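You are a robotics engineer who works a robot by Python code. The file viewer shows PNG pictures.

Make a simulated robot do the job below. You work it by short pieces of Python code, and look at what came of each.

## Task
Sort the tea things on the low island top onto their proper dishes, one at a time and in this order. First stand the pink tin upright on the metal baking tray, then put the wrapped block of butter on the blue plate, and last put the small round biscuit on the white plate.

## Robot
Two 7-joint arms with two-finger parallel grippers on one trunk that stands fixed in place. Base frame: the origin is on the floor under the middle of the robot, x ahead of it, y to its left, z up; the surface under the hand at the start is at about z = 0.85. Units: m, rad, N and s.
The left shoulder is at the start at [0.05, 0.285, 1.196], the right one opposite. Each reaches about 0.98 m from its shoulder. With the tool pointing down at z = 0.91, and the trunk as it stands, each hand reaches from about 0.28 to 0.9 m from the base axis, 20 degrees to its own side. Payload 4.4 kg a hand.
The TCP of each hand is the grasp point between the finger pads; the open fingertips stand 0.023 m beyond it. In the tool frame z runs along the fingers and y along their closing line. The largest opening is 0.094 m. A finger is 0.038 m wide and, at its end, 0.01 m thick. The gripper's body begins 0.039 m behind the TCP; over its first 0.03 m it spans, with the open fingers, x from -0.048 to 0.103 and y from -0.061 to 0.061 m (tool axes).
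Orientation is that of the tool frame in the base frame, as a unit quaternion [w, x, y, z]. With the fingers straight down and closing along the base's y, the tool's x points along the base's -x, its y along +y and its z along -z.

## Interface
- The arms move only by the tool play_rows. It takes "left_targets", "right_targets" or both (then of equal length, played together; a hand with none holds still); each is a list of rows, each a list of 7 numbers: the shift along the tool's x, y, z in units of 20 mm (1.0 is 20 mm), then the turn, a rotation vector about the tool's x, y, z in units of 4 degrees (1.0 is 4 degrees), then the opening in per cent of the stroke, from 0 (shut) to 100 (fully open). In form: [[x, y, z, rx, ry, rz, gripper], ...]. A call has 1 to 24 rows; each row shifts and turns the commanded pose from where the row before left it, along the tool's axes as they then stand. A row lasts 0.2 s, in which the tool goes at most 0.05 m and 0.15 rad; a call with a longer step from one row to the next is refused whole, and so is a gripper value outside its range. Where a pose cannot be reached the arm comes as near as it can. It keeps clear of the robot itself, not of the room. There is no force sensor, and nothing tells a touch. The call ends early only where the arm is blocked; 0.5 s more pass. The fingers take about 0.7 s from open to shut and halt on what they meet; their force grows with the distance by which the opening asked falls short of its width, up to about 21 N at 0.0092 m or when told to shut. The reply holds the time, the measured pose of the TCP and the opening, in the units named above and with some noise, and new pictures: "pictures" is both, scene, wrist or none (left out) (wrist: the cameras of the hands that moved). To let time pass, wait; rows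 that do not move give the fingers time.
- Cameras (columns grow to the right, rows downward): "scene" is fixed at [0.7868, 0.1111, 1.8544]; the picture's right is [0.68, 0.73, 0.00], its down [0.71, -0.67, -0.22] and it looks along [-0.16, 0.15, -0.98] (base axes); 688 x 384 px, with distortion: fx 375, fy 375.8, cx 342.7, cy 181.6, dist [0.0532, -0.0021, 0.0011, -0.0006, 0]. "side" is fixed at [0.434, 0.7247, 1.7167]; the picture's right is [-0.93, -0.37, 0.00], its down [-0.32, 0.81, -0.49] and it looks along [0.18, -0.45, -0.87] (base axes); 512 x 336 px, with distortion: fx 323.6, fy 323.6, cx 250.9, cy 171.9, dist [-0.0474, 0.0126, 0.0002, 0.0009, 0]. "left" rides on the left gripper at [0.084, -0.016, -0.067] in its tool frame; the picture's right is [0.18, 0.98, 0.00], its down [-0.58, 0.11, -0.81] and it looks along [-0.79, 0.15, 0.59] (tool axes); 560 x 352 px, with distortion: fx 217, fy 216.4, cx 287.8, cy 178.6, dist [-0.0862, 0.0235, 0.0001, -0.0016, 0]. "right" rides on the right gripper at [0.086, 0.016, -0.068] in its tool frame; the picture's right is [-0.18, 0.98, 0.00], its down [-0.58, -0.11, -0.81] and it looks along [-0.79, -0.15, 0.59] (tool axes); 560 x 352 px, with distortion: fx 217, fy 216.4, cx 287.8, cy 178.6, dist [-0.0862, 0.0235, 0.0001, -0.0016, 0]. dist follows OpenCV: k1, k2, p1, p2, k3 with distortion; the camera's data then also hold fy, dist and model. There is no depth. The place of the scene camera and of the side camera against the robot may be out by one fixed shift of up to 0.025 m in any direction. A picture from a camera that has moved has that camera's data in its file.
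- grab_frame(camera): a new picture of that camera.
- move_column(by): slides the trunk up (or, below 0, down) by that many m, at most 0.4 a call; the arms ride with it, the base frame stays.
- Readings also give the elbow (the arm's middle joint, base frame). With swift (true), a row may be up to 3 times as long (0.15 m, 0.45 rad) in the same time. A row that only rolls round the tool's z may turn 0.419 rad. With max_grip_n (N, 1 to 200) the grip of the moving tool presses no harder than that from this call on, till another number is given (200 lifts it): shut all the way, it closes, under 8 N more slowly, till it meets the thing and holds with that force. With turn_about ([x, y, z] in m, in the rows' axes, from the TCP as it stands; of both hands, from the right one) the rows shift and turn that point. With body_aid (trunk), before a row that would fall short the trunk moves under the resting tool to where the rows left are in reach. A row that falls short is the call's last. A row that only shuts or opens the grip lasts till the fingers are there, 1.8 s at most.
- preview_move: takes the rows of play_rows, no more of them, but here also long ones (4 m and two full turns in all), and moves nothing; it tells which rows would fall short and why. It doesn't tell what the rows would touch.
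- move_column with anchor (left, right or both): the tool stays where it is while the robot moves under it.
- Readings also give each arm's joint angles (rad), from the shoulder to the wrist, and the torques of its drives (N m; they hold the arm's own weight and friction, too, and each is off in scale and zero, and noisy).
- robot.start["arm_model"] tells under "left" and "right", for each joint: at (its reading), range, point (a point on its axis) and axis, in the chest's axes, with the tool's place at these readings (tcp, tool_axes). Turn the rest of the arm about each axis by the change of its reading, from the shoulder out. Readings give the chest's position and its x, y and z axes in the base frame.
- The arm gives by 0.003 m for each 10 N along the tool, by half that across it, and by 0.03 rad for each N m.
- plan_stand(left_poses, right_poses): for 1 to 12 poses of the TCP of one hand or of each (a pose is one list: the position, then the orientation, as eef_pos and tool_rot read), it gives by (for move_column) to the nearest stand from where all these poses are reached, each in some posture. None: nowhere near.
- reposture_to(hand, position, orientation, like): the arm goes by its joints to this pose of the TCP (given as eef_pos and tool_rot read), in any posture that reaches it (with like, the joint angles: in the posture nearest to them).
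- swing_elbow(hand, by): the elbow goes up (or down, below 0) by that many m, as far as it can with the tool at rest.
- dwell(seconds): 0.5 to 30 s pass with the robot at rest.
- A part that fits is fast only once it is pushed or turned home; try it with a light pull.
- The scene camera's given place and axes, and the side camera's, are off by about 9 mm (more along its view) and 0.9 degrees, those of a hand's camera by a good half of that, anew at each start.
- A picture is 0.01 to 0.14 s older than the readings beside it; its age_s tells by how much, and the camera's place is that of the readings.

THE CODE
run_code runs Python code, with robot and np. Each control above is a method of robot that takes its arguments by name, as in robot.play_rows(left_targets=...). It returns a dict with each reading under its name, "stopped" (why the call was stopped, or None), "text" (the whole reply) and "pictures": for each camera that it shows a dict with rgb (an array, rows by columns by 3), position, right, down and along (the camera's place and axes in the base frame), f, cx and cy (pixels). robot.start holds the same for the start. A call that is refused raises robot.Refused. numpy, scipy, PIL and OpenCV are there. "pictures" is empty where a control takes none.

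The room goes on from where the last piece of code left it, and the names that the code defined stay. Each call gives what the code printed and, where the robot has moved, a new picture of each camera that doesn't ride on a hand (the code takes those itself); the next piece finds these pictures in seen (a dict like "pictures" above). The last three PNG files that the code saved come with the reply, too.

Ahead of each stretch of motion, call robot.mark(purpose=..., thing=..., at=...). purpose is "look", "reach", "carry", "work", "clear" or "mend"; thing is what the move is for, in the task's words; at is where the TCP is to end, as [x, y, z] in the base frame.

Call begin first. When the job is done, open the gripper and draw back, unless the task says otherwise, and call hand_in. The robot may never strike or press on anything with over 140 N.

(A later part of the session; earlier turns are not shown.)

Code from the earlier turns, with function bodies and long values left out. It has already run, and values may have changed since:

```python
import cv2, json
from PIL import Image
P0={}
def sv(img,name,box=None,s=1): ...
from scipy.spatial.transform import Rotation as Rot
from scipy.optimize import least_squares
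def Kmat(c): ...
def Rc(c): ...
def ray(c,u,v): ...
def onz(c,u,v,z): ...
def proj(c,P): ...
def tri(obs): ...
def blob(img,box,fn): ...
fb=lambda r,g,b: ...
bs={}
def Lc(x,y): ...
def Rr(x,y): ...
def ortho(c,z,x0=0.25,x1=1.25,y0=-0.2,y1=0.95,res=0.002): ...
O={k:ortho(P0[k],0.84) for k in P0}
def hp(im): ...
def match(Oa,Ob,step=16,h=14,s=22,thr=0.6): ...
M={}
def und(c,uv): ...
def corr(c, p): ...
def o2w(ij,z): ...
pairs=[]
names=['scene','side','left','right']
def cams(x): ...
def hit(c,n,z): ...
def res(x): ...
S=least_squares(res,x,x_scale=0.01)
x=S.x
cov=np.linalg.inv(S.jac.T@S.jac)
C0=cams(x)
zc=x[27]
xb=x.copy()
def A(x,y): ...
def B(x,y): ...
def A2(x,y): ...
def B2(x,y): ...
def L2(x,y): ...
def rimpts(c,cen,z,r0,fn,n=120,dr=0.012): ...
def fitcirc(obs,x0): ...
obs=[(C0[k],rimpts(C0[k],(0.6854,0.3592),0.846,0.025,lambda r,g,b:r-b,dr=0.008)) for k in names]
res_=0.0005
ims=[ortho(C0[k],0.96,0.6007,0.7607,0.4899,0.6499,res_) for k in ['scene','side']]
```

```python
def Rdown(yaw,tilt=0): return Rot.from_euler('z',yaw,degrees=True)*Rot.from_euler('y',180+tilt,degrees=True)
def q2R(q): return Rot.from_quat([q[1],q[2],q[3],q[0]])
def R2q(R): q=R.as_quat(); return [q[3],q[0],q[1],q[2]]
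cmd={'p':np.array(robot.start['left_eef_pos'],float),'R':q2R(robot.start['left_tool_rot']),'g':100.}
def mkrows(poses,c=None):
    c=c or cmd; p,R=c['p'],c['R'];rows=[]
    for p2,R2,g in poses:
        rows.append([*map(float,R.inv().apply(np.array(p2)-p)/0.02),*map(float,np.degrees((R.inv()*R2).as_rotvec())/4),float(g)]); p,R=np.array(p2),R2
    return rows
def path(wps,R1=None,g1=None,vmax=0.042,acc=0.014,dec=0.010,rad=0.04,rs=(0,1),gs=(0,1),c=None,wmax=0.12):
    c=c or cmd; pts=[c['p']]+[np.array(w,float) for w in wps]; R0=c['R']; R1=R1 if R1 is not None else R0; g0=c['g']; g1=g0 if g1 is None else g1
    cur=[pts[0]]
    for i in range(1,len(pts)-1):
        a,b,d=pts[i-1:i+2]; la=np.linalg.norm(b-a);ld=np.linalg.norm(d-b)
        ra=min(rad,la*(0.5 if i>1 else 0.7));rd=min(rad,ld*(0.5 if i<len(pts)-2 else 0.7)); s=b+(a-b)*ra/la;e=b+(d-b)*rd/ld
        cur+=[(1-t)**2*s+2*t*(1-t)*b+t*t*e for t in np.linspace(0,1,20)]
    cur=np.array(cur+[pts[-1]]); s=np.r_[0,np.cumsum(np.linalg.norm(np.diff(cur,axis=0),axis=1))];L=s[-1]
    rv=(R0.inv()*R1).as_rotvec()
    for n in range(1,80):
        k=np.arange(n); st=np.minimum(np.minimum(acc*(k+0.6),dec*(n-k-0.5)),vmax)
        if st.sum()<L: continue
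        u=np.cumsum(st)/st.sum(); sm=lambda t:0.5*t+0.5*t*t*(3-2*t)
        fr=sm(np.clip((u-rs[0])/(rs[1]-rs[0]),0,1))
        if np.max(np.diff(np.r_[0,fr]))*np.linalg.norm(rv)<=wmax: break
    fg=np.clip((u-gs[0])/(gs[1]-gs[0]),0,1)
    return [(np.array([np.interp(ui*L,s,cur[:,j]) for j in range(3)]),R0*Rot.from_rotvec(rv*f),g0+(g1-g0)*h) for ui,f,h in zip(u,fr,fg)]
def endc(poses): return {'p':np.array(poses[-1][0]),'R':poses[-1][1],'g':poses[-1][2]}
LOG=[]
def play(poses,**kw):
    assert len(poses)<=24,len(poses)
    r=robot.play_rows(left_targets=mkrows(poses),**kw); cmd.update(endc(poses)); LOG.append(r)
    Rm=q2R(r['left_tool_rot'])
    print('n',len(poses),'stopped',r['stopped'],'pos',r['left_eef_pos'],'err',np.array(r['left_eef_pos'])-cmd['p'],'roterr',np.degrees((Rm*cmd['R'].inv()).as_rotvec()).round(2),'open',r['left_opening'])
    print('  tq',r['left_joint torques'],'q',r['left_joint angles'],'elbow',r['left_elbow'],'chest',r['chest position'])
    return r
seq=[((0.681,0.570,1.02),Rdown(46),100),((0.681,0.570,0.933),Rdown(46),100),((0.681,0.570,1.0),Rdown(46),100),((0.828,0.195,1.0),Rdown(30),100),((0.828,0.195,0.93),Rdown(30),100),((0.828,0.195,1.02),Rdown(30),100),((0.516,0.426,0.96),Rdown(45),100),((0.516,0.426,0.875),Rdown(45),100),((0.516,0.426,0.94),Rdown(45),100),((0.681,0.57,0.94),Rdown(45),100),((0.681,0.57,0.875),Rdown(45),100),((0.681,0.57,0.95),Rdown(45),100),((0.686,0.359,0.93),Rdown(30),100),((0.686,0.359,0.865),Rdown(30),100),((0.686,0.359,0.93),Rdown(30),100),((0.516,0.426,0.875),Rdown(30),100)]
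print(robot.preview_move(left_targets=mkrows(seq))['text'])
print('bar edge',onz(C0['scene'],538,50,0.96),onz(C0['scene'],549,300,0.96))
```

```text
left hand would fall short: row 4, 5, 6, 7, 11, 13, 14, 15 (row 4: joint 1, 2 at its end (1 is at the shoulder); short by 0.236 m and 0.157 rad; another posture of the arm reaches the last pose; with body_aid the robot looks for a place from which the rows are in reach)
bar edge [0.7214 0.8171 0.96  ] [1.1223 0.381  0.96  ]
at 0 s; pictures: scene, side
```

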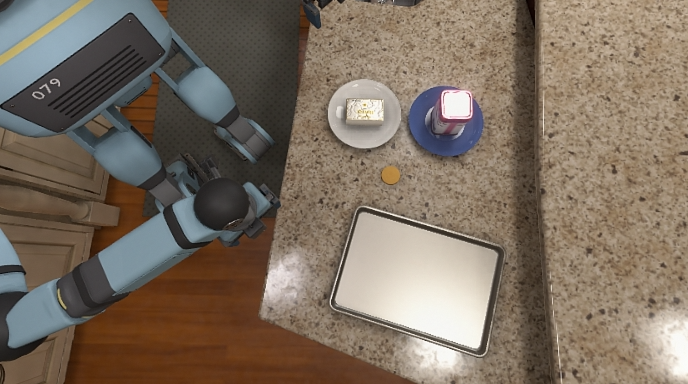

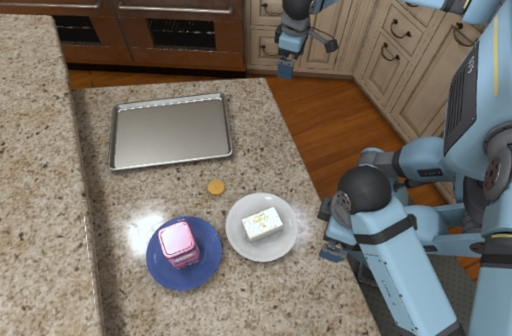

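```python
AM=robot.start['arm_model']; chest=np.array([0,0,1.1955])
def fk(q,h='left',full=False):
    m=AM[h]; R=np.eye(3);t=np.zeros(3);pts=[]
    for i in range(7):
        a=np.array(m['axis'][i]);a=a/np.linalg.norm(a);p=np.array(m['point'][i]); pts.append(R@p+t+chest)
        Ri=Rot.from_rotvec(a*(q[i]-m['at'][i])).as_matrix(); t=t+R@(p-Ri@p); R=R@Ri
    P=R@np.array(m['tcp'])+t+chest; Ro=Rot.from_matrix(R@np.array(m['tool_axes']).T)
    return (P,Ro,np.array(pts)) if full else (P,Ro)
rng=np.array(AM['left']['range'])
def ik(p,R,q0,ez=None):
    def f(q):
        P,Ro,pts=fk(q,full=True); r=[*(P-p)*100,*(Ro*R.inv()).as_rotvec()*30,*(q-q0)*0.02]
        if ez is not None: r.append((pts[3,2]-ez)*10)
        return r
    s=least_squares(f,np.clip(q0,rng[:,0]+1e-3,rng[:,1]-1e-3),bounds=(rng[:,0],rng[:,1])); return s.x,np.linalg.norm(s.fun[:3])/100
qs=np.array(AM['left']['at'])
for ez in [1.08,1.14,1.2]:
    print('elbow z',ez); q=np.array([1.2,0.8,-1.,1.3,1.6,-1.7,0.])
    q=np.array([1.2,0.8,1.,1.3,1.6,-1.7,1.])
    for p,R,g in [seq[i] for i in (0,1,3,4,7,10,13)]:
        q,e=ik(np.array(p),R,q,ez); print(p,q.round(2),round(e,4),fk(q,full=True)[2][3].round(3))
pp=path([(0.681,0.570,1.02)],Rdown(46))
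print(len(pp)); print(robot.preview_move(left_targets=mkrows(pp+seq[1:5]))['text'])
```

```text
elbow z 1.08
(0.681, 0.57, 1.02) [ 1.08  0.9  -0.74  1.23  1.13 -1.85  0.94] 0.0 [0.295 0.606 1.08 ]
(0.681, 0.57, 0.933) [ 1.07  0.94 -0.98  1.2   1.24 -1.62  0.96] 0.0 [0.283 0.615 1.08 ]
(0.828, 0.195, 1.0) [ 1.25  0.09 -0.64  0.7   0.66 -1.82  0.86] 0.0 [0.453 0.311 1.08 ]
(0.828, 0.195, 0.93) [ 1.26  0.15 -0.98  0.65  0.96 -1.63  0.91] 0.0 [0.452 0.332 1.08 ]
(0.516, 0.426, 0.875) [ 0.85  1.16 -1.09  1.89  1.25 -1.48  1.47] 0.0 [0.195 0.662 1.08 ]
(0.681, 0.57, 0.875) [ 1.08  0.94 -1.14  1.15  1.31 -1.48  0.94] 0.0 [0.285 0.614 1.08 ]
(0.686, 0.359, 0.865) [ 1.18  0.77 -1.36  1.36  1.31 -1.45  1.11] 0.0 [0.345 0.562 1.08 ]
elbow z 1.14
(0.681, 0.57, 1.02) [ 1.31  1.   -1.18  1.23  1.38 -1.69  1.  ] 0.0 [0.287 0.628 1.14 ]
(0.681, 0.57, 0.933) [ 1.33  1.   -1.43  1.2   1.47 -1.46  1.  ] 0.0 [0.287 0.628 1.14 ]
(0.828, 0.195, 1.0) [ 1.42  0.21 -1.25  0.7   1.26 -1.64  0.98] 0.0 [0.461 0.354 1.14 ]
(0.828, 0.195, 0.93) [ 1.44  0.2  -1.56  0.65  1.51 -1.45  0.97] 0.0 [0.462 0.35  1.14 ]
(0.516, 0.426, 0.875) [ 1.24  1.19 -1.57  1.89  1.36 -1.32  1.51] 0.0 [0.214 0.668 1.14 ]
(0.681, 0.57, 0.875) [ 1.35  0.97 -1.62  1.15  1.55 -1.31  0.97] 0.0 [0.297 0.621 1.14 ]
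(0.686, 0.359, 0.865) [ 1.4   0.77 -1.72  1.36  1.5  -1.29  1.14] 0.0 [0.36  0.563 1.14 ]
elbow z 1.2
(0.681, 0.57, 1.02) [ 1.6   1.02 -1.65  1.23  1.6  -1.52  1.01] 0.0 [0.286 0.633 1.2  ]
(0.681, 0.57, 0.933) [ 1.62  0.98 -1.91  1.2   1.71 -1.3   1.  ] 0.0 [0.298 0.624 1.2  ]
(0.828, 0.195, 1.0) [ 1.59  0.22 -1.76  0.7   1.72 -1.47  0.99] 0.0 [0.464 0.358 1.2  ]
(0.828, 0.195, 0.93) [ 1.61  0.15 -2.13  0.65  2.05 -1.27  0.94] 0.0 [0.468 0.333 1.2  ]
(0.516, 0.426, 0.875) [ 1.65  1.15 -2.07  1.89  1.46 -1.16  1.54] 0.0 [0.236 0.662 1.2  ]
(0.681, 0.57, 0.875) [ 1.63  0.92 -2.11  1.15  1.82 -1.14  0.95] 0.0 [0.317 0.61  1.2  ]
(0.686, 0.359, 0.865) [ 1.61  0.72 -2.07  1.36  1.71 -1.12  1.13] 0.0 [0.378 0.548 1.2  ]
13
left hand would fall short: row 16, 17 (row 16: joint 1, 2 at its end (1 is at the shoulder); short by 0.236 m and 0.157 rad; another posture of the arm reaches the last pose; with body_aid the robot looks for a place from which the rows are in reach)
at 0 s; pictures: scene, side
```

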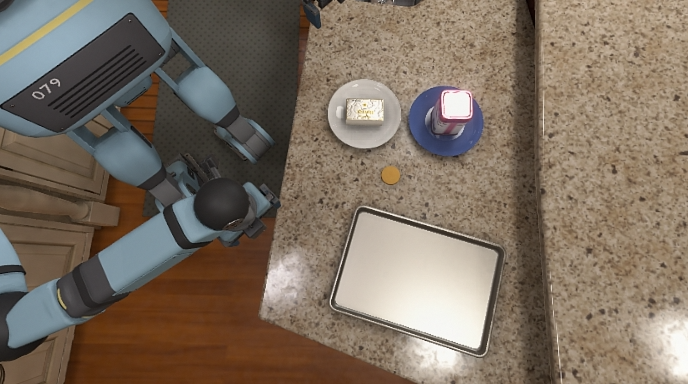

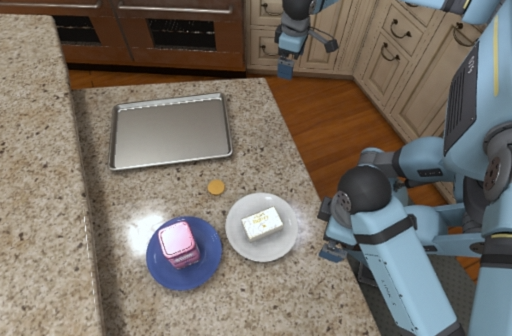

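```python
for ez in [1.10,1.14]:
    qg,e=ik(np.array([0.681,0.570,1.03]),Rdown(46),np.array([1.31,1.,-1.18,1.23,1.38,-1.69,1.]),ez); print(qg)
    for t in np.linspace(0,1,11):
        P,Ro,pts=fk(qs+(qg-qs)*t,full=True); print(round(t,1),P.round(3),'toolz',Ro.apply([0,0,1]).round(2),'elbow',pts[3].round(3))
print(onz(C0['left'],1060/2,155/2,0.845),onz(C0['left'],925/2,130/2,0.845))
sv(P0['scene']['rgb'],'a.png',(280,0,480,60),6)
```

```text
[ 1.1469  0.9356 -0.8556  1.2328  1.2063 -1.8206  0.9643]
0.0 [0.344 0.471 1.119] toolz [-0. -0. -1.] elbow [0.055 0.699 1.124]
0.1 [0.377 0.494 1.111] toolz [ 0.02 -0.06 -1.  ] elbow [0.065 0.695 1.104]
0.2 [0.41  0.515 1.098] toolz [ 0.03 -0.11 -0.99] elbow [0.08  0.69  1.087]
0.3 [0.443 0.532 1.083] toolz [ 0.04 -0.15 -0.99] elbow [0.099 0.684 1.072]
0.4 [0.478 0.544 1.067] toolz [ 0.04 -0.18 -0.98] elbow [0.122 0.677 1.06 ]
0.5 [0.513 0.553 1.052] toolz [ 0.04 -0.19 -0.98] elbow [0.148 0.668 1.053]
0.6 [0.548 0.558 1.038] toolz [ 0.03 -0.19 -0.98] elbow [0.177 0.659 1.051]
0.7 [0.583 0.561 1.027] toolz [ 0.02 -0.17 -0.99] elbow [0.206 0.649 1.055]
0.8 [0.617 0.562 1.021] toolz [ 0.01 -0.13 -0.99] elbow [0.237 0.638 1.064]
0.9 [0.65  0.565 1.022] toolz [ 0.   -0.07 -1.  ] elbow [0.266 0.627 1.079]
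1.0 [0.681 0.57  1.03 ] toolz [ 0. -0. -1.] elbow [0.294 0.614 1.1  ]
[ 1.3077  0.9944 -1.1472  1.2328  1.3681 -1.7113  0.9968]
0.0 [0.344 0.471 1.119] toolz [-0. -0. -1.] elbow [0.055 0.699 1.124]
0.1 [0.377 0.489 1.108] toolz [ 0.   -0.07 -1.  ] elbow [0.067 0.696 1.106]
0.2 [0.411 0.505 1.093] toolz [ 0.01 -0.14 -0.99] elbow [0.083 0.691 1.091]
0.3 [0.446 0.517 1.077] toolz [ 0.01 -0.18 -0.98] elbow [0.104 0.686 1.079]
0.4 [0.481 0.525 1.06 ] toolz [ 0.   -0.22 -0.98] elbow [0.127 0.679 1.072]
0.5 [0.517 0.531 1.043] toolz [-0.   -0.23 -0.97] elbow [0.154 0.672 1.069]
0.6 [0.553 0.534 1.03 ] toolz [-0.01 -0.22 -0.97] elbow [0.182 0.664 1.071]
0.7 [0.587 0.538 1.02 ] toolz [-0.01 -0.2  -0.98] elbow [0.211 0.656 1.08 ]
0.8 [0.621 0.544 1.015] toolz [-0.01 -0.15 -0.99] elbow [0.239 0.647 1.094]
0.9 [0.652 0.554 1.018] toolz [-0.01 -0.09 -1.  ] elbow [0.265 0.637 1.114]
1.0 [0.681 0.57  1.03 ] toolz [ 0. -0. -1.] elbow [0.288 0.627 1.14 ]
[0.3508 0.8921 0.845 ] [0.3587 0.7587 0.845 ]
at 0 s; pictures: a.png
```

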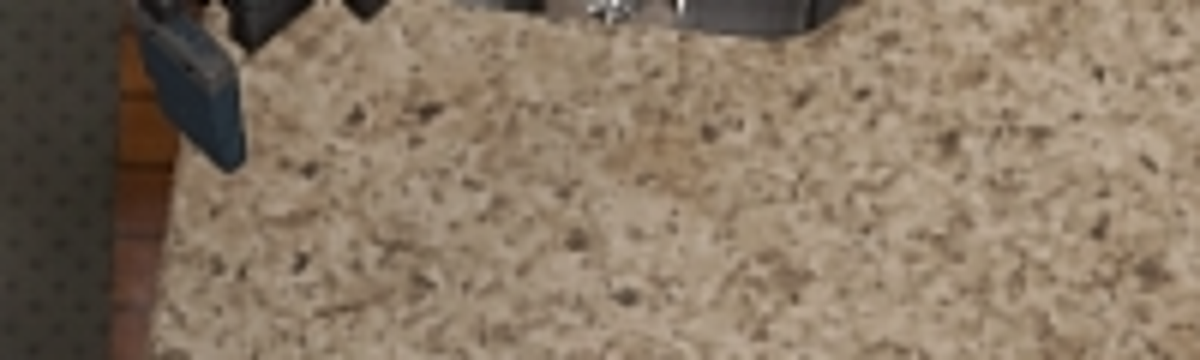

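```python
ims=[robot.grab_frame(camera='left')['pictures']['left']['rgb'].astype(float) for i in range(5)]
av=np.mean(ims,0); sv((255*(av/255)**0.75).astype(np.uint8),'a.png',(400,0,560,220),6)
for z in [0.845,0.9,0.95,1.0,1.05,1.1]: print(z,proj(C0['left'],[0.351,0.892,z]))
for p in [(1026,175),(1100,135),(1060,130),(1045,185)]: print(onz(C0['left'],p[0]/2,p[1]/2,0.843))
```

```text
0.845 [[529.8602  77.6189]]
0.9 [[554.8901  95.543 ]]
0.95 [[584.055  115.1384]]
1.0 [[624.1148 139.1702]]
1.05 [[686.8977 170.6018]]
1.1 [[806.9884 218.7726]]
[0.3722 0.8847 0.843 ]
[0.332  0.9078 0.843 ]
[0.3349 0.8711 0.843 ]
[0.3763 0.9124 0.843 ]
at 0 s; pictures: a.png
```

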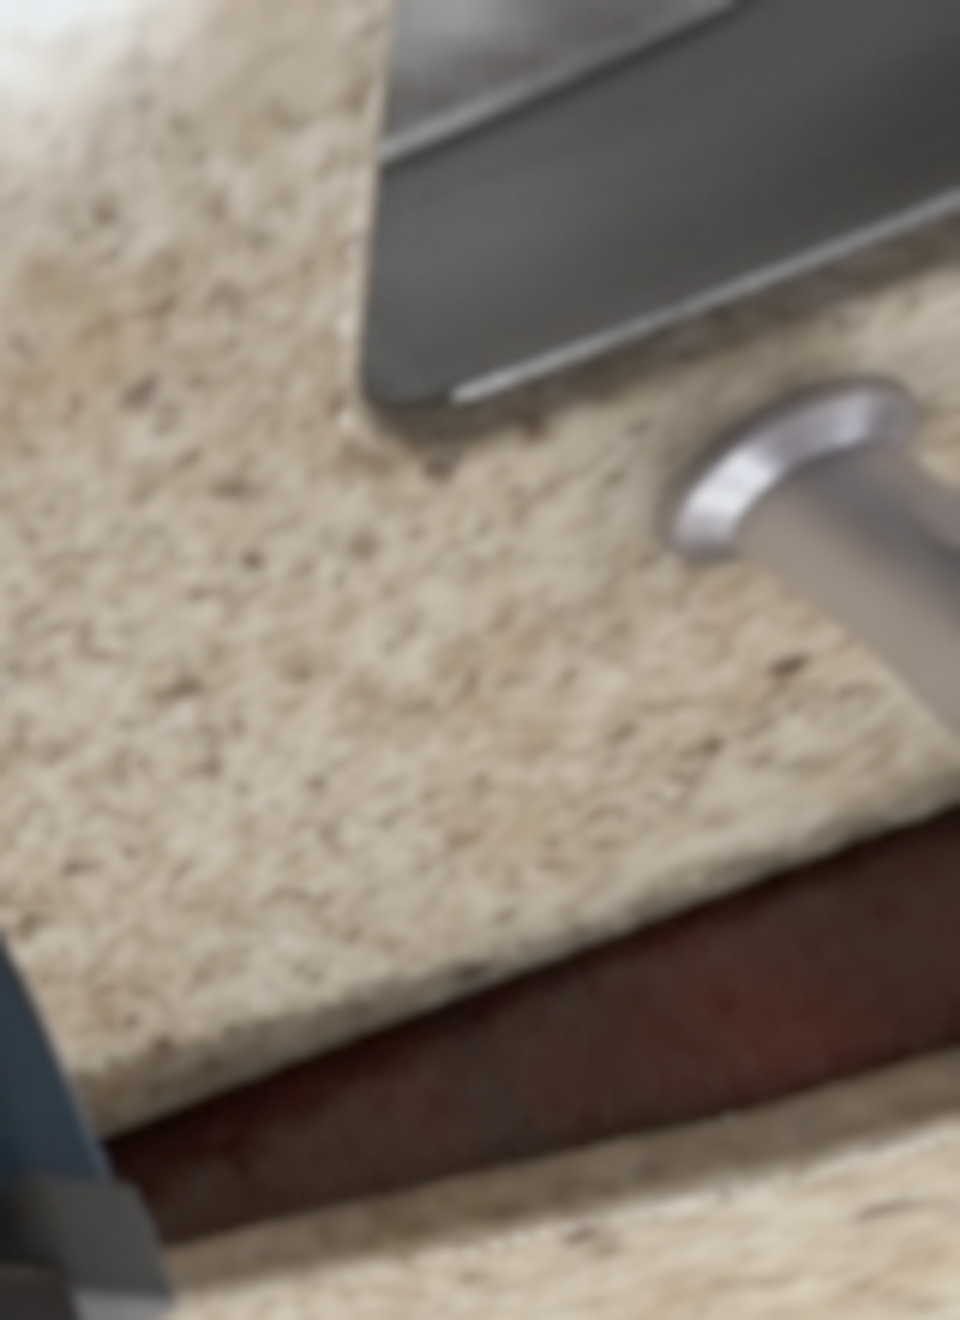

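```python
robot.mark(purpose="reach",thing="pink tin",at=[0.38,0.48,1.112])
r=play(path([(0.38,0.48,1.112)],Rdown(52),wmax=0.14),pictures='wrist')
V=[r['pictures']['left']]
sv(V[-1]['rgb'],'a.png',None,2.5)
```

```text
n 12 stopped None pos [0.3804, 0.4821, 1.1123] err [0.0004 0.0021 0.0003] roterr [-0.05  0.36  0.21] open 0.0938
  tq [7.52, 18.01, 8.86, -1.38, -0.1, 0.1, 0.07] q [-0.236, 1.515, 0.496, 2.241, 1.695, -1.812, 1.576] elbow [0.0642, 0.7046, 1.1777] chest [0.0006, -0.0004, 1.1961]
at 3 s; pictures: scene, side, a.png
```

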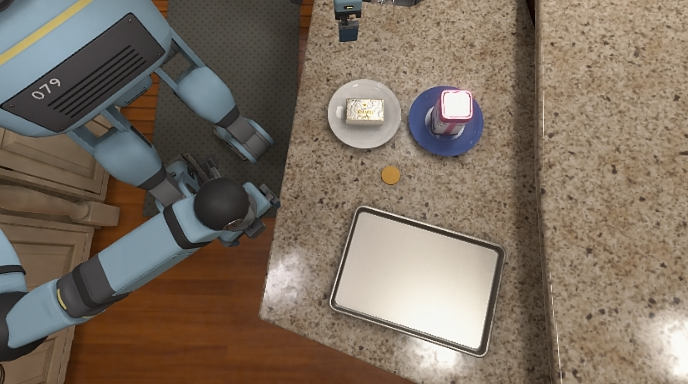

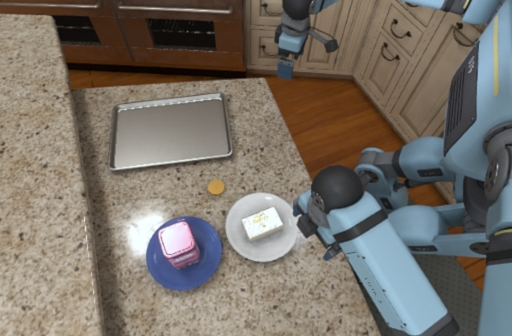

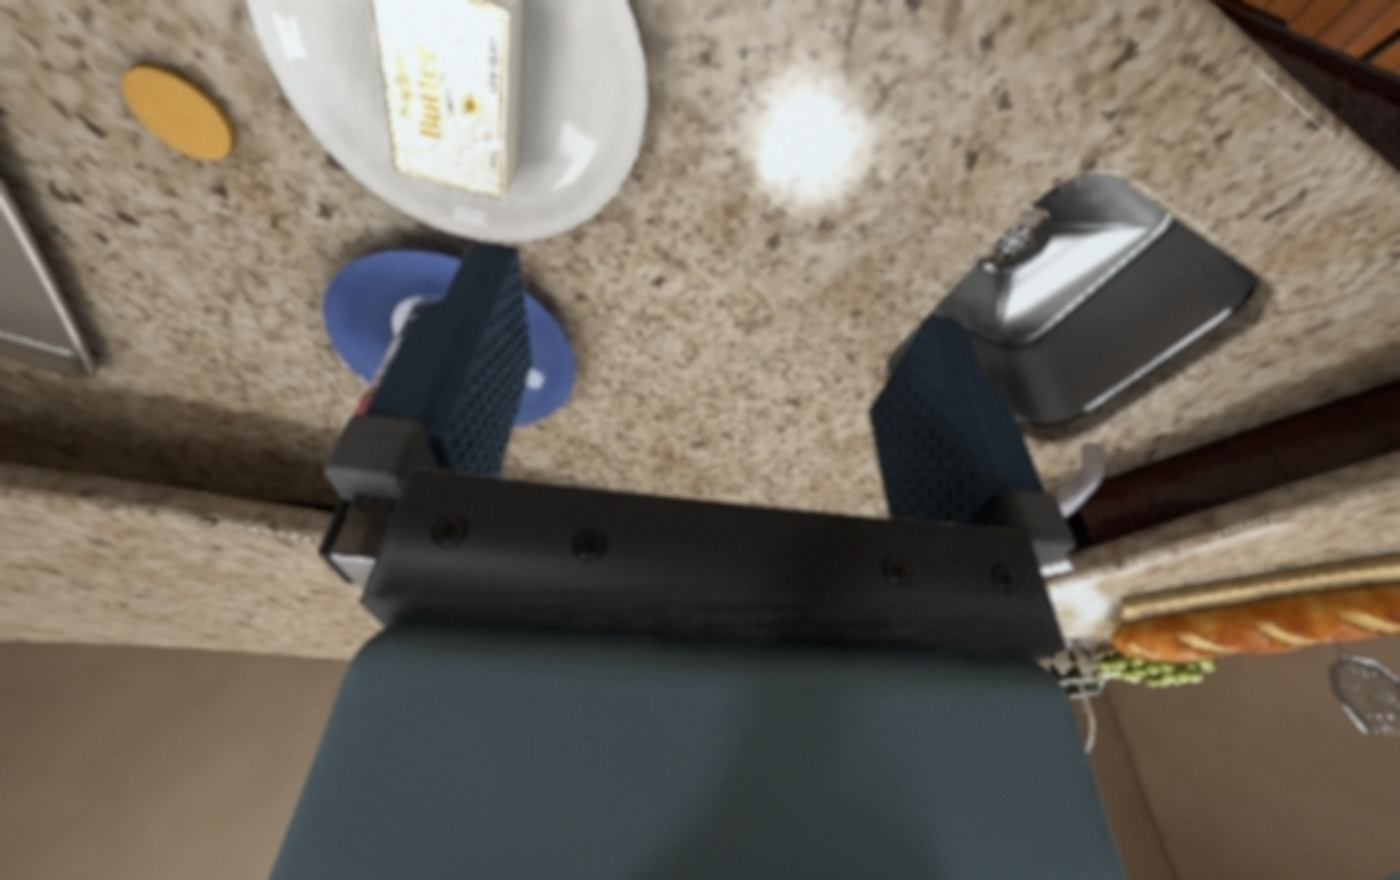

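```python
c=corr(V[0],xb[12:18])
for z in [0.9,0.93,0.96,1.0,1.05]: print(onz(c,1095/2.5,450/2.5,z))
print('sink',[onz(c,u/2.5,v/2.5,0.841).round(3) for u,v in [(1100,175),(1262,285),(1040,435),(890,360)]])
q1=np.array(r['left_joint angles'])
qg,e=ik(np.array([0.681,0.570,1.03]),Rdown(46),np.array([1.31,1.,-1.18,1.23,1.38,-1.69,1.]),1.15); print(qg)
for t in np.linspace(0,1,11):
    P,Ro,pts=fk(q1+(qg-q1)*t,full=True); print(round(t,1),P.round(3),'toolz',Ro.apply([0,0,1]).round(2),'elbow',pts[3].round(3))
sv(V[0]['rgb'],'a.png',(380,130,500,290),7)
```

```text
[0.2103 0.9078 0.9   ]
[0.2242 0.8543 0.93  ]
[0.2382 0.8009 0.96  ]
[0.2567 0.7297 1.    ]
[0.28   0.6406 1.05  ]
sink [array([0.195, 0.661, 0.841]), array([0.068, 0.818, 0.841]), array([0.241, 0.953, 0.841]), array([0.362, 0.769, 0.841])]
[ 1.3526  1.0043 -1.2233  1.2328  1.4062 -1.6842  1.0018]
0.0 [0.381 0.481 1.112] toolz [-0.01 -0.   -1.  ] elbow [0.064 0.705 1.178]
0.1 [0.405 0.507 1.1  ] toolz [ 0.   -0.06 -1.  ] elbow [0.066 0.703 1.156]
0.2 [0.431 0.529 1.083] toolz [ 0.01 -0.12 -0.99] elbow [0.075 0.7   1.134]
0.3 [0.458 0.545 1.064] toolz [ 0.01 -0.16 -0.99] elbow [0.09  0.696 1.115]
0.4 [0.487 0.555 1.045] toolz [ 0.01 -0.2  -0.98] elbow [0.112 0.69  1.1  ]
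0.5 [0.518 0.56  1.027] toolz [ 0.01 -0.22 -0.98] elbow [0.138 0.683 1.091]
0.6 [0.551 0.561 1.013] toolz [ 0.   -0.22 -0.98] elbow [0.167 0.674 1.087]
0.7 [0.585 0.56  1.005] toolz [-0.01 -0.2  -0.98] elbow [0.198 0.664 1.092]
0.8 [0.618 0.559 1.004] toolz [-0.01 -0.15 -0.99] elbow [0.23  0.654 1.103]
0.9 [0.651 0.562 1.012] toolz [-0.01 -0.09 -1.  ] elbow [0.26  0.642 1.123]
1.0 [0.681 0.57  1.03 ] toolz [-0.  0. -1.] elbow [0.287 0.629 1.15 ]
at 3 s; pictures: a.png
```

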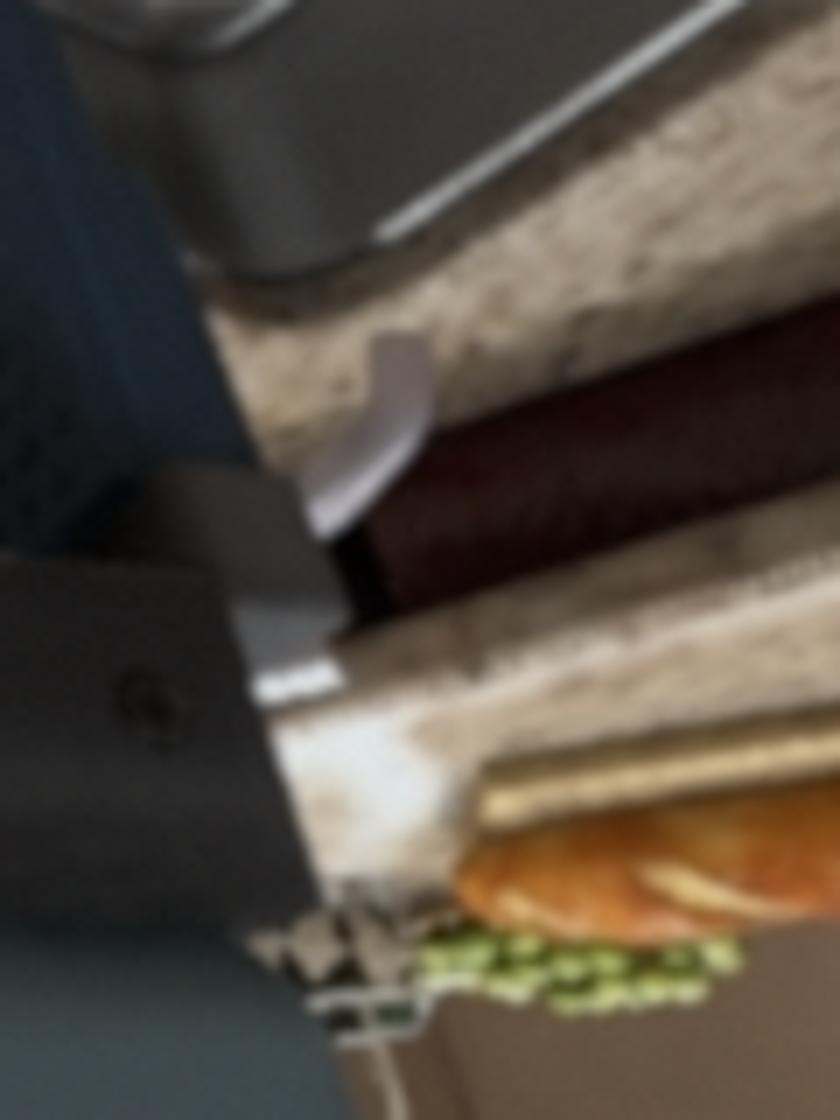

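```python
tp=np.array([0.681,0.570,1.05])
qg,e=ik(tp,Rdown(46),np.array([1.31,1.,-1.18,1.23,1.38,-1.69,1.]),1.15); print(qg)
robot.mark(purpose="reach",thing="pink tin",at=tp.tolist())
r=robot.reposture_to(hand='left',position=tp.tolist(),orientation=[float(a) for a in R2q(Rdown(46))],like=qg.tolist())
print(r['text'])
cmd.update(p=tp,R=Rdown(46))
V.append(robot.grab_frame(camera='left')['pictures']['left'])
sv(V[-1]['rgb'],'a.png',None,2.5)
```

```text
[ 1.3504  0.9965 -1.1657  1.232   1.3835 -1.7358  0.9987]
clock: 7.2
left_eef_pos: [0.6816, 0.5708, 1.0506]
left_tool_rot: [0.001, -0.39, 0.921, -0.001]
left_opening: 0.0938
left_joint angles: [1.358, 0.998, -1.171, 1.232, 1.389, -1.737, 0.998]
left_joint torques: [21.76, 4.05, 10.53, 1.4, -0.14, 0.13, 0.04]
left_elbow: [0.2893, 0.6271, 1.1472]
right_eef_pos: [0.5774, 0.0434, 1.1145]
right_tool_rot: [-0.001, 0.0, 1.0, 0.0]
right_opening: 0.094
right_joint angles: [1.513, 0.147, -1.295, 1.501, -1.648, 1.833, -1.805]
right_joint torques: [28.6, -0.27, 9.89, 2.28, -0.04, -0.33, 0.42]
right_elbow: [0.4689, -0.3278, 1.1744]
trunk travel left (down, up): [-0.275, 0.288]
chest position: [0.0011, -0.0004, 1.1928]
chest axes: [[1.0, 0.0, 0.0002], [0.0, 1.0, 0.0], [-0.0002, 0.0, 1.0]]
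at 7 s; pictures: scene, side, a.png
```

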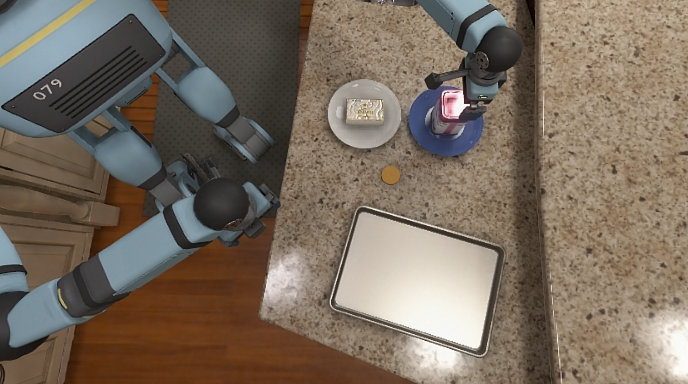

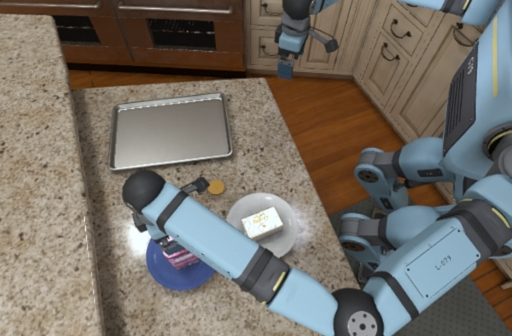

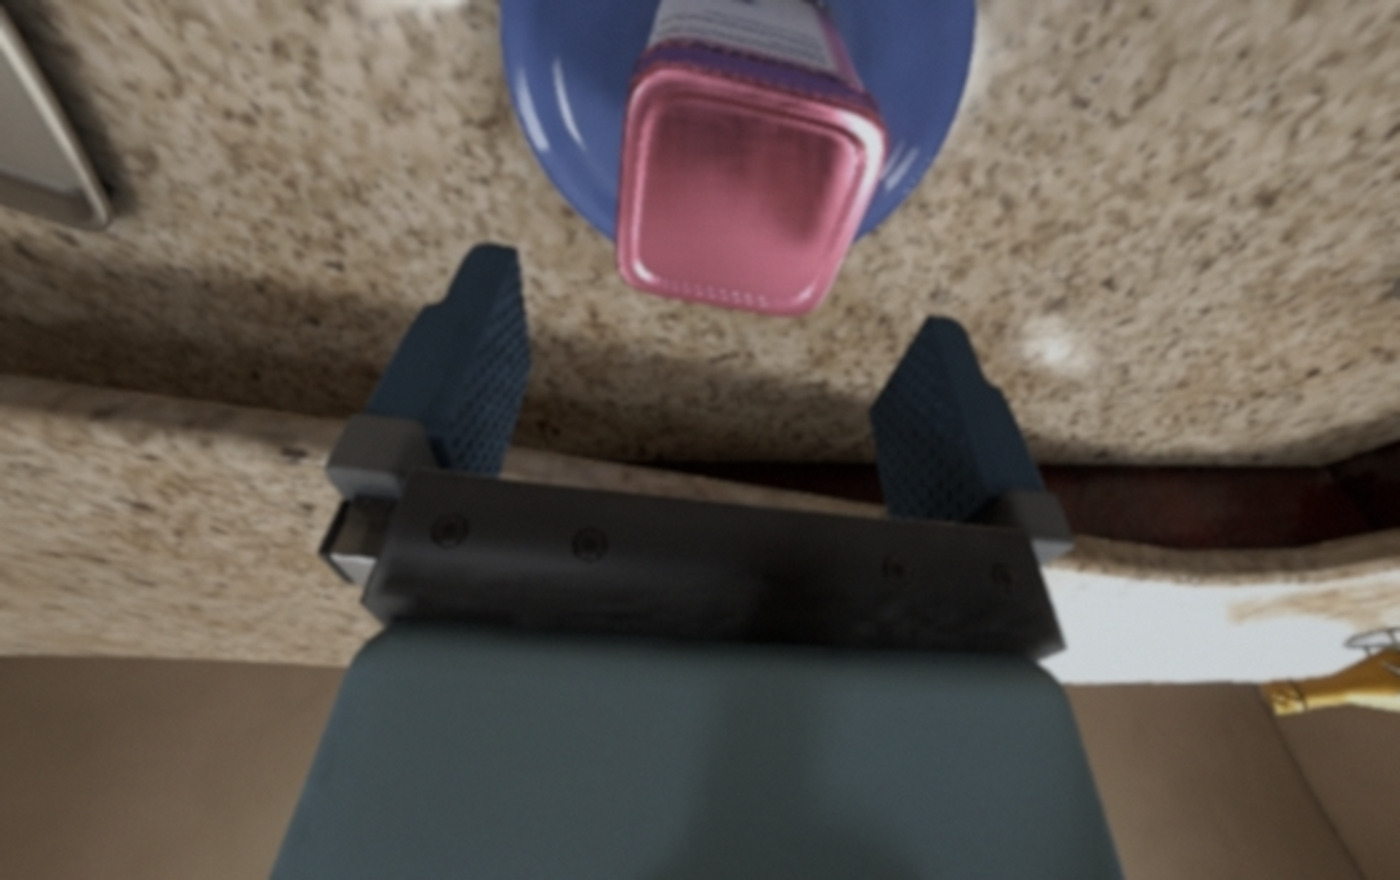

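```python
RAW=dict(P0); nV=0
def addview(v,refs=('scene','side')):
    global nV
    nm='L%d'%nV; nV+=1; RAW[nm]=v; cv=corr(v,xb[12:18]); Ov=ortho(cv,zc)
    for a in refs:
        m=match(ortho(C0[a],zc),Ov,step=14,s=8,thr=0.65)
        if len(m)==0: continue
        d=np.linalg.norm(m[:,2:4]-m[:,:2]-np.median(m[:,2:4]-m[:,:2],0),axis=1); m=m[d<3]
        print(nm,a,len(m),np.median(m[:,2:4]-m[:,:2],0)*0.002)
        pairs.append((a,nm,und(C0[a],proj(C0[a],o2w(m[:,:2],zc))),und(cv,proj(cv,o2w(m[:,2:4],zc)))))
    return nm
def cams(x):
    C={n:corr(P0[n],x[6*i:6*i+6]) for i,n in enumerate(names)}
    for n in ['scene','side']: C[n]['position']=C[n]['position']+x[24:27]
    C['left']=corr(C['left'],x[28:34])
    for i in range(nV): C['L%d'%i]=corr(corr(RAW['L%d'%i],x[12:18]),x[34+6*i:40+6*i])
    return C
def res(x):
    C=cams(x);r=[]
    for a,b,na,nb in pairs:
        e=(hit(C[a],na,x[27])-hit(C[b],nb,x[27]))[:,:2]/0.001
        n=np.linalg.norm(e,axis=1,keepdims=True); r.append((e*np.sqrt(np.log1p(n**2))/(n+1e-9)).ravel())
    s=np.r_[[.005,.005,.008,.009,.009,.009]*2,[.003,.003,.004,.005,.005,.005]*2,[.012]*3]
    r.append(x[:27]/s); r.append([(x[27]-0.85)/0.02]); r.append(x[28:]/np.tile([.0005]*3+[.002]*3,nV+1)); return np.concatenate(r)
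def solve():
    global xb,C0,zc,cov
    x=np.zeros(34+6*nV); x[:len(xb)]=xb
    S=least_squares(res,x,x_scale=0.01); xb=S.x; C0=cams(xb); zc=xb[27]; cov=np.linalg.inv(S.jac.T@S.jac)
    print('left mount',xb[12:18],'sd',np.sqrt(np.diag(cov))[12:18],'zc',zc,'sd',np.sqrt(cov[27,27])); print(xb[28:].reshape(-1,6))
for v in V: addview(v)
solve()
T=tri([A2(569,345),B2(418,345)]); print('tin top',T); zt=T[0][2]
c=C0['L1']
ax=np.array([np.cos(np.radians(46)),np.sin(np.radians(46)),0]); ay=np.array([-ax[1],ax[0],0])
for nm,pts in dict(left=[(627,110),(617,250)],right=[(884,170),(833,283)],near=[(690,62),(840,103)],far=[(660,297),(780,316)]).items():
    for u,v in pts:
        p=onz(c,u/2.5-.5,v/2.5-.5,zt-0.001)-cmd['p']; print(nm,round(p@ax,4),round(p@ay,4))
# fingertips check
Rm=q2R(r['left_tool_rot']);pm=np.array(r['left_eef_pos'])
for sx in (0.019,0.012,-0.012,-0.019):
    for sy in (-0.047,0.047): print(sx,sy,(proj(c,pm+Rm.apply([sx,sy,0.023]))[0]+.5)*2.5,(proj(V[-1],pm+Rm.apply([sx,sy,0.023]))[0]+.5)*2.5)
```

```text
L0 scene 181 [0.0005 0.0062]
L0 side 109 [0.0018 0.0063]
L1 scene 96 [-0.0003  0.0045]
L1 side 51 [-0.0005  0.0048]
left mount [-0.0001 -0.0005 -0.0102 -0.0026 -0.0022 -0.0072] sd [0.0009 0.0019 0.0016 0.0012 0.0019 0.0015] zc 0.8417112802703021 sd 0.002396968534608333
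[[ 0.0001  0.0002 -0.     -0.0002  0.0002 -0.0013]
 [-0.0001 -0.0005 -0.      0.0003  0.      0.0012]
 [-0.      0.0004 -0.0001 -0.0005 -0.0005 -0.0011]]
tin top (array([0.6756, 0.5725, 0.9611]), [0.0008, 0.0008])
left -0.0254 -0.0322
left 0.021 -0.0329
right -0.0233 0.0451
right 0.0196 0.0441
near -0.0406 -0.0166
near -0.0387 0.0254
far 0.0382 -0.0164
far 0.0383 0.0295
0.019 -0.047 [514.7296 267.8668] [490.5451 252.935 ]
0.019 0.047 [934.2862 334.8337] [949.6278 324.2842]
0.012 -0.047 [518.0296 294.6326] [495.3734 283.0446]
0.012 0.047 [920.3298 356.0115] [934.0149 347.7558]
-0.012 -0.047 [527.7444 370.612 ] [509.3169 367.2051]
-0.012 0.047 [879.6118 417.3555] [888.9614 414.9405]
-0.019 -0.047 [530.1832 389.0486] [512.756  387.3294]
-0.019 0.047 [869.4751 432.5224] [877.8636 431.3615]
at 7 s; pictures: none, as the robot has not moved
```

```python
tin=np.array([0.6757,0.5738])
robot.mark(purpose="reach",thing="pink tin",at=[*tin.tolist(),0.934])
r=play(path([(*tin,1.0),(*tin,0.934)],Rdown(45),vmax=0.028,dec=0.007,rs=(0,0.5),rad=0.02),pictures='wrist')
V.append(r['pictures']['left']); sv(V[-1]['rgb'],'a.png',None,2.5)
```

```text
n 8 stopped None pos [0.6749, 0.5731, 0.9334] err [-0.0008 -0.0007 -0.0006] roterr [-0.11 -0.04  0.18] open 0.0938
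  tq [21.26, 7.94, 10.4, 2.43, -0.06, 0.23, 0.02] q [1.183, 0.998, -1.192, 1.218, 1.361, -1.545, 0.97] elbow [0.2779, 0.6276, 1.112] chest [0.0012, -0.0002, 1.1946]
at 9 s; pictures: scene, side, a.png
```

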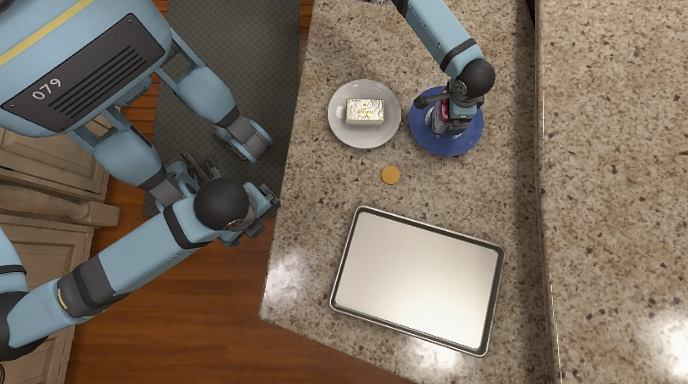

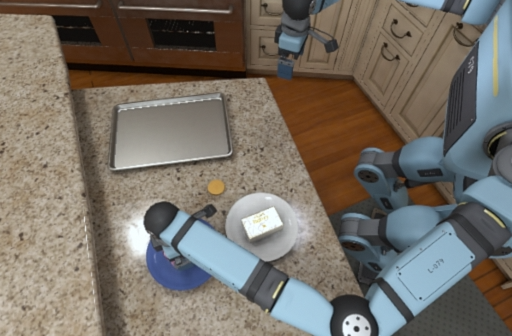

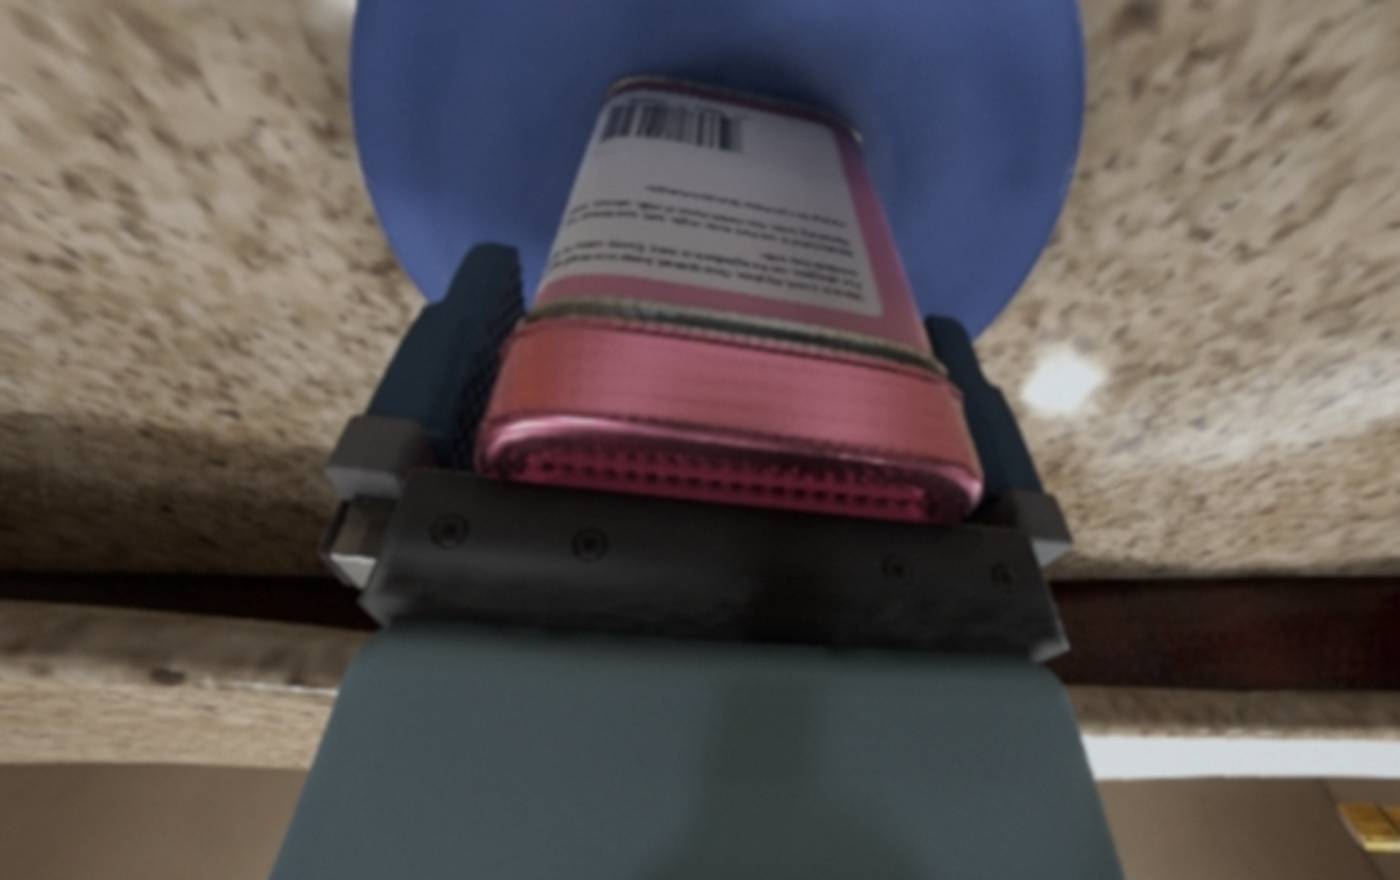

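```python
r=play([(cmd['p'],cmd['R'],0)],max_grip_n=18,pictures='wrist')
sv(r['pictures']['left']['rgb'],'a.png',None,2)
addview(V[-1]); solve()
c=C0['L2']; ax=np.array([1,1,0])/2**.5; ay=np.array([-1,1,0])/2**.5
for u,v in [(660,76),(730,87),(810,106)]:
    o,d=ray(c,u/2.5-.5,v/2.5-.5); t=((np.r_[tin,0]-o)@ax-0.0375)/(d@ax); print('base edge',o+t*d)
print('tin top',tri([A2(569,345),B2(418,345)]))
for nm,cen,fn in [('blue',(0.677,0.572),lambda r,g,b:b-r),('white',(0.511,0.428),lambda r,g,b:b-0.75*r)]:
    obs=[(C0[k],rimpts(C0[k],cen,0.861,0.1,fn)) for k in ['scene','side','left']]
    print(nm,fitcirc(obs,[*cen,0.861,0.1]))
tc=[tri([A(*a),B(*b)])[0] for a,b in [((237,626),(712,425)),((822,797),(100,500)),((740,1228),(125,177)),((120,1030),(665,115))]]
print(np.array(tc),np.mean(tc,0))
Image.fromarray(np.hstack([ortho(C0[k],zc+0.003,0.62,1.2,-0.05,0.5,0.001) for k in ['scene','side']])).save('b.png')
```

```text
n 1 stopped None pos [0.6758, 0.5743, 0.9334] err [ 0.0001  0.0005 -0.0006] roterr [-0.    0.    0.18] open 0.0811
  tq [21.23, 7.52, 10.1, 1.85, -0.03, 0.17, -0.03] q [1.185, 0.997, -1.192, 1.215, 1.361, -1.545, 0.969] elbow [0.2795, 0.6286, 1.112] chest [0.0011, -0.0002, 1.1946]
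L2 scene 43 [-0.0018 -0.0007]
L2 side 22 [-0.0019 -0.0006]
left mount [-0.0002 -0.0003 -0.0101 -0.0027 -0.0022 -0.0071] sd [0.0008 0.0019 0.0016 0.0011 0.0017 0.0014] zc 0.8425019222286348 sd 0.0023445936640905042
[[ 0.0001  0.0001  0.0001  0.      0.0002 -0.0014]
 [-0.     -0.0006 -0.0001  0.0005  0.      0.0012]
 [ 0.0003  0.0002 -0.0006  0.0003 -0.0001 -0.0011]
 [-0.0004  0.0004  0.0004 -0.0013 -0.0005  0.0001]]
base edge [0.6656 0.5309 0.846 ]
base edge [0.6523 0.5441 0.8435]
base edge [0.6365 0.56   0.8444]
tin top (array([0.6748, 0.5721, 0.9616]), [0.0008, 0.0008])
blue (array([0.6752, 0.5717, 0.8617, 0.0996]), np.float64(0.0004963191366067626))
white (array([0.5102, 0.4273, 0.8627, 0.0998]), np.float64(0.00038919147697805134))
[[0.6819 0.2415 0.8517]
 [1.0086 0.432  0.8543]
 [1.1353 0.2101 0.8625]
 [0.8126 0.0197 0.8601]] [0.9096 0.2258 0.8571]
at 10 s; pictures: scene, side, a.png, b.png
```

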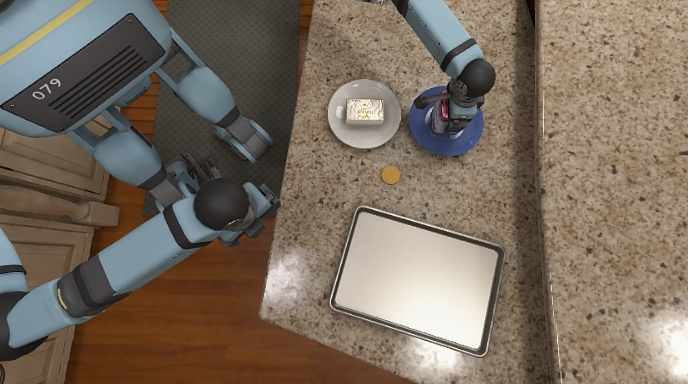

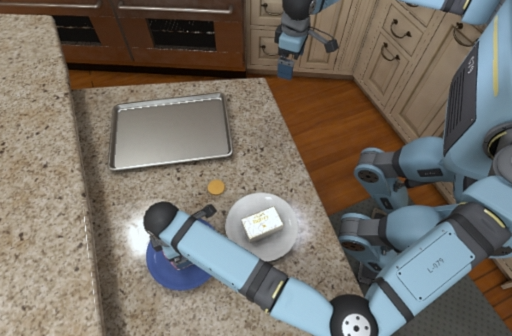

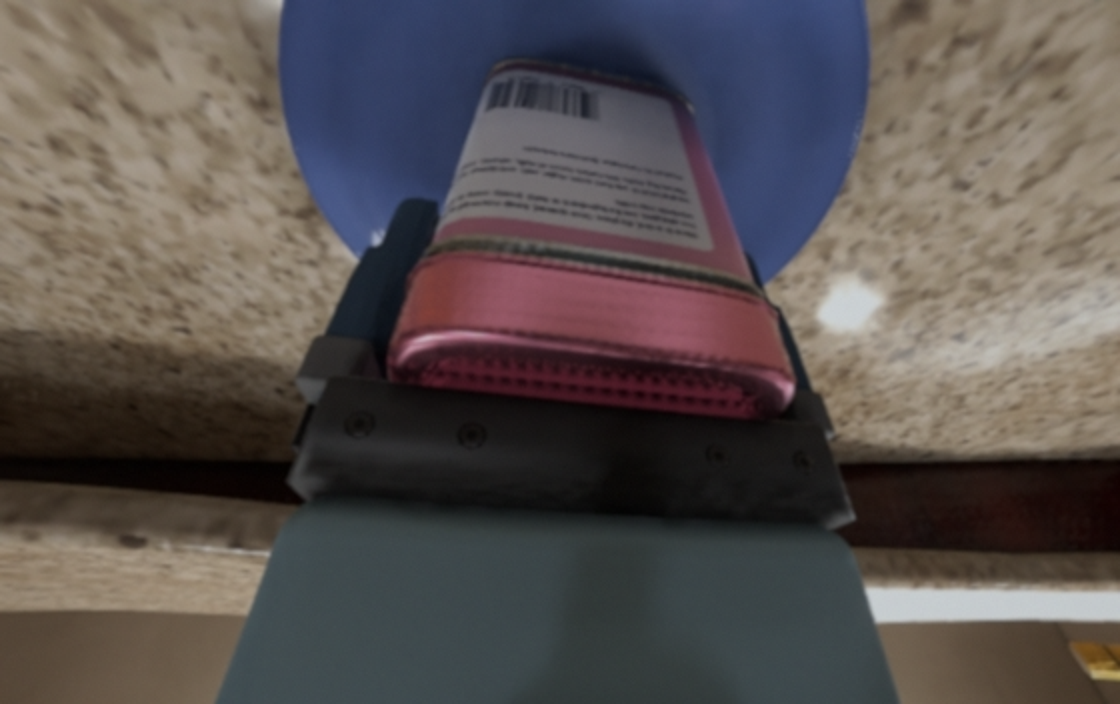

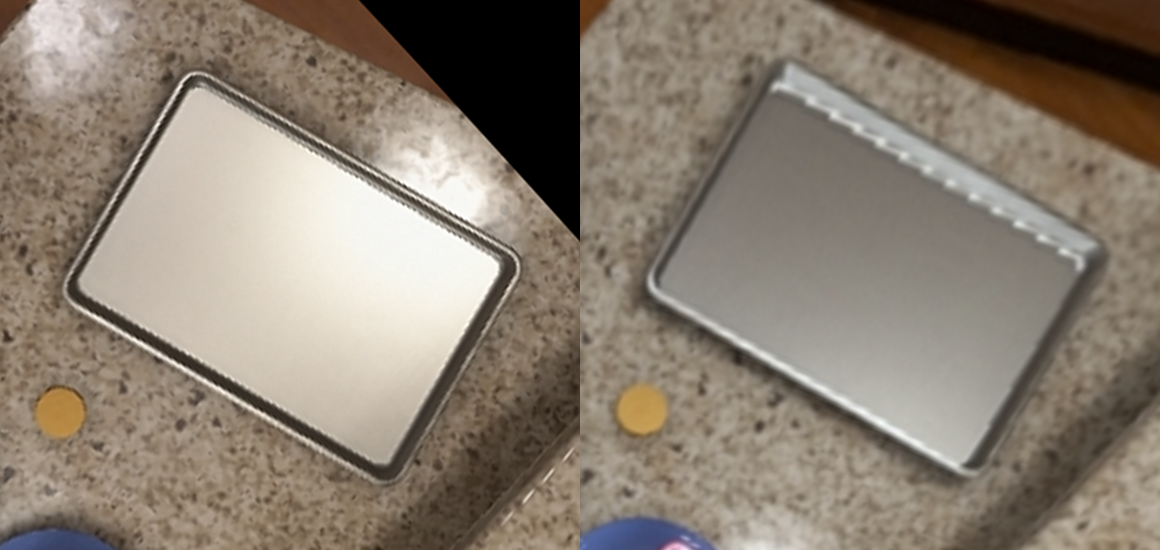

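```python
def plane_line(obs,a):
    # an edge that runs square to the level direction a: its place along a, and its z
    Aa=[];bb=[]
    for c,u,v in obs:
        o,d=ray(c,u,v); n=np.array([d[2],-(d@a)]);n/=np.linalg.norm(n); Aa.append(n);bb.append(n@[o@a,o[2]])
    s=np.linalg.lstsq(np.array(Aa),np.array(bb),rcond=None)[0]; return s,np.array(Aa)@s-bb
s,e=plane_line([(C0['L2'],730/2.5-.5,87/2.5-.5),L2(700,712),A2(308,520)],ax); print(s[0]-np.r_[tin,0]@ax,s[1],e)
dst=np.array([0.828,0.197])
pp=path([(*tin,0.995),(*dst,0.995),(*dst,0.945)],Rdown(30),rs=(0.15,0.85),rad=0.05,dec=0.008)
print(len(pp)); print(np.array([p[0] for p in pp]))
print(robot.preview_move(left_targets=mkrows(pp+[((*dst,0.925),Rdown(30),0)]))['text'])
```

```text
-0.03965475778217731 0.8505122042086126 [-0.0002  0.      0.0002]
16
[[0.6757 0.5738 0.9421]
 [0.6761 0.5728 0.9636]
 [0.6838 0.5537 0.99  ]
 [0.6988 0.5168 0.995 ]
 [0.7139 0.4793 0.995 ]
 [0.7291 0.4418 0.995 ]
 [0.7442 0.4043 0.995 ]
 [0.7594 0.3668 0.995 ]
 [0.7745 0.3293 0.995 ]
 [0.7897 0.2919 0.995 ]
 [0.8048 0.2544 0.995 ]
 [0.8177 0.2224 0.9926]
 [0.8261 0.2017 0.9787]
 [0.828  0.197  0.9604]
 [0.828  0.197  0.9489]
 [0.828  0.197  0.945 ]]
every row is in reach
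at 10 s; pictures: scene, side
```

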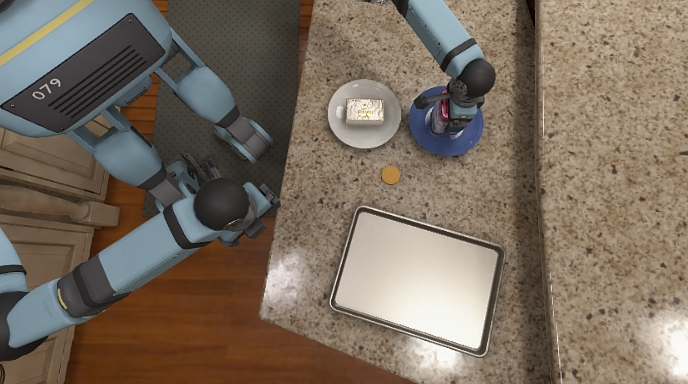

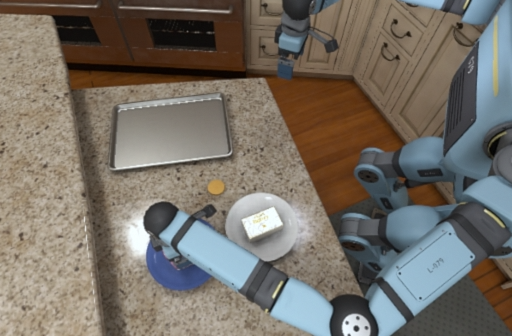

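```python
robot.mark(purpose="carry",thing="pink tin",at=[*dst.tolist(),0.928])
r=play(path([(*tin,0.995),(*dst,0.995),(*dst,0.938)],Rdown(30),rs=(0.15,0.85),rad=0.045,acc=0.011,dec=0.007),pictures='wrist')
V.append(r['pictures']['left']); sv(V[-1]['rgb'],'a.png',None,2)
```

```text
n 17 stopped None pos [0.8274, 0.1967, 0.9374] err [-0.0006 -0.0003 -0.0006] roterr [ 0.06 -0.22  0.02] open 0.0811
  tq [31.77, 0.38, 6.49, 3.62, -0.14, 0.19, 0.02] q [1.354, 0.199, -1.279, 0.663, 1.244, -1.548, 0.963] elbow [0.4581, 0.3511, 1.1178] chest [0.0009, -0.0002, 1.1977]
at 14 s; pictures: scene, side, a.png
```

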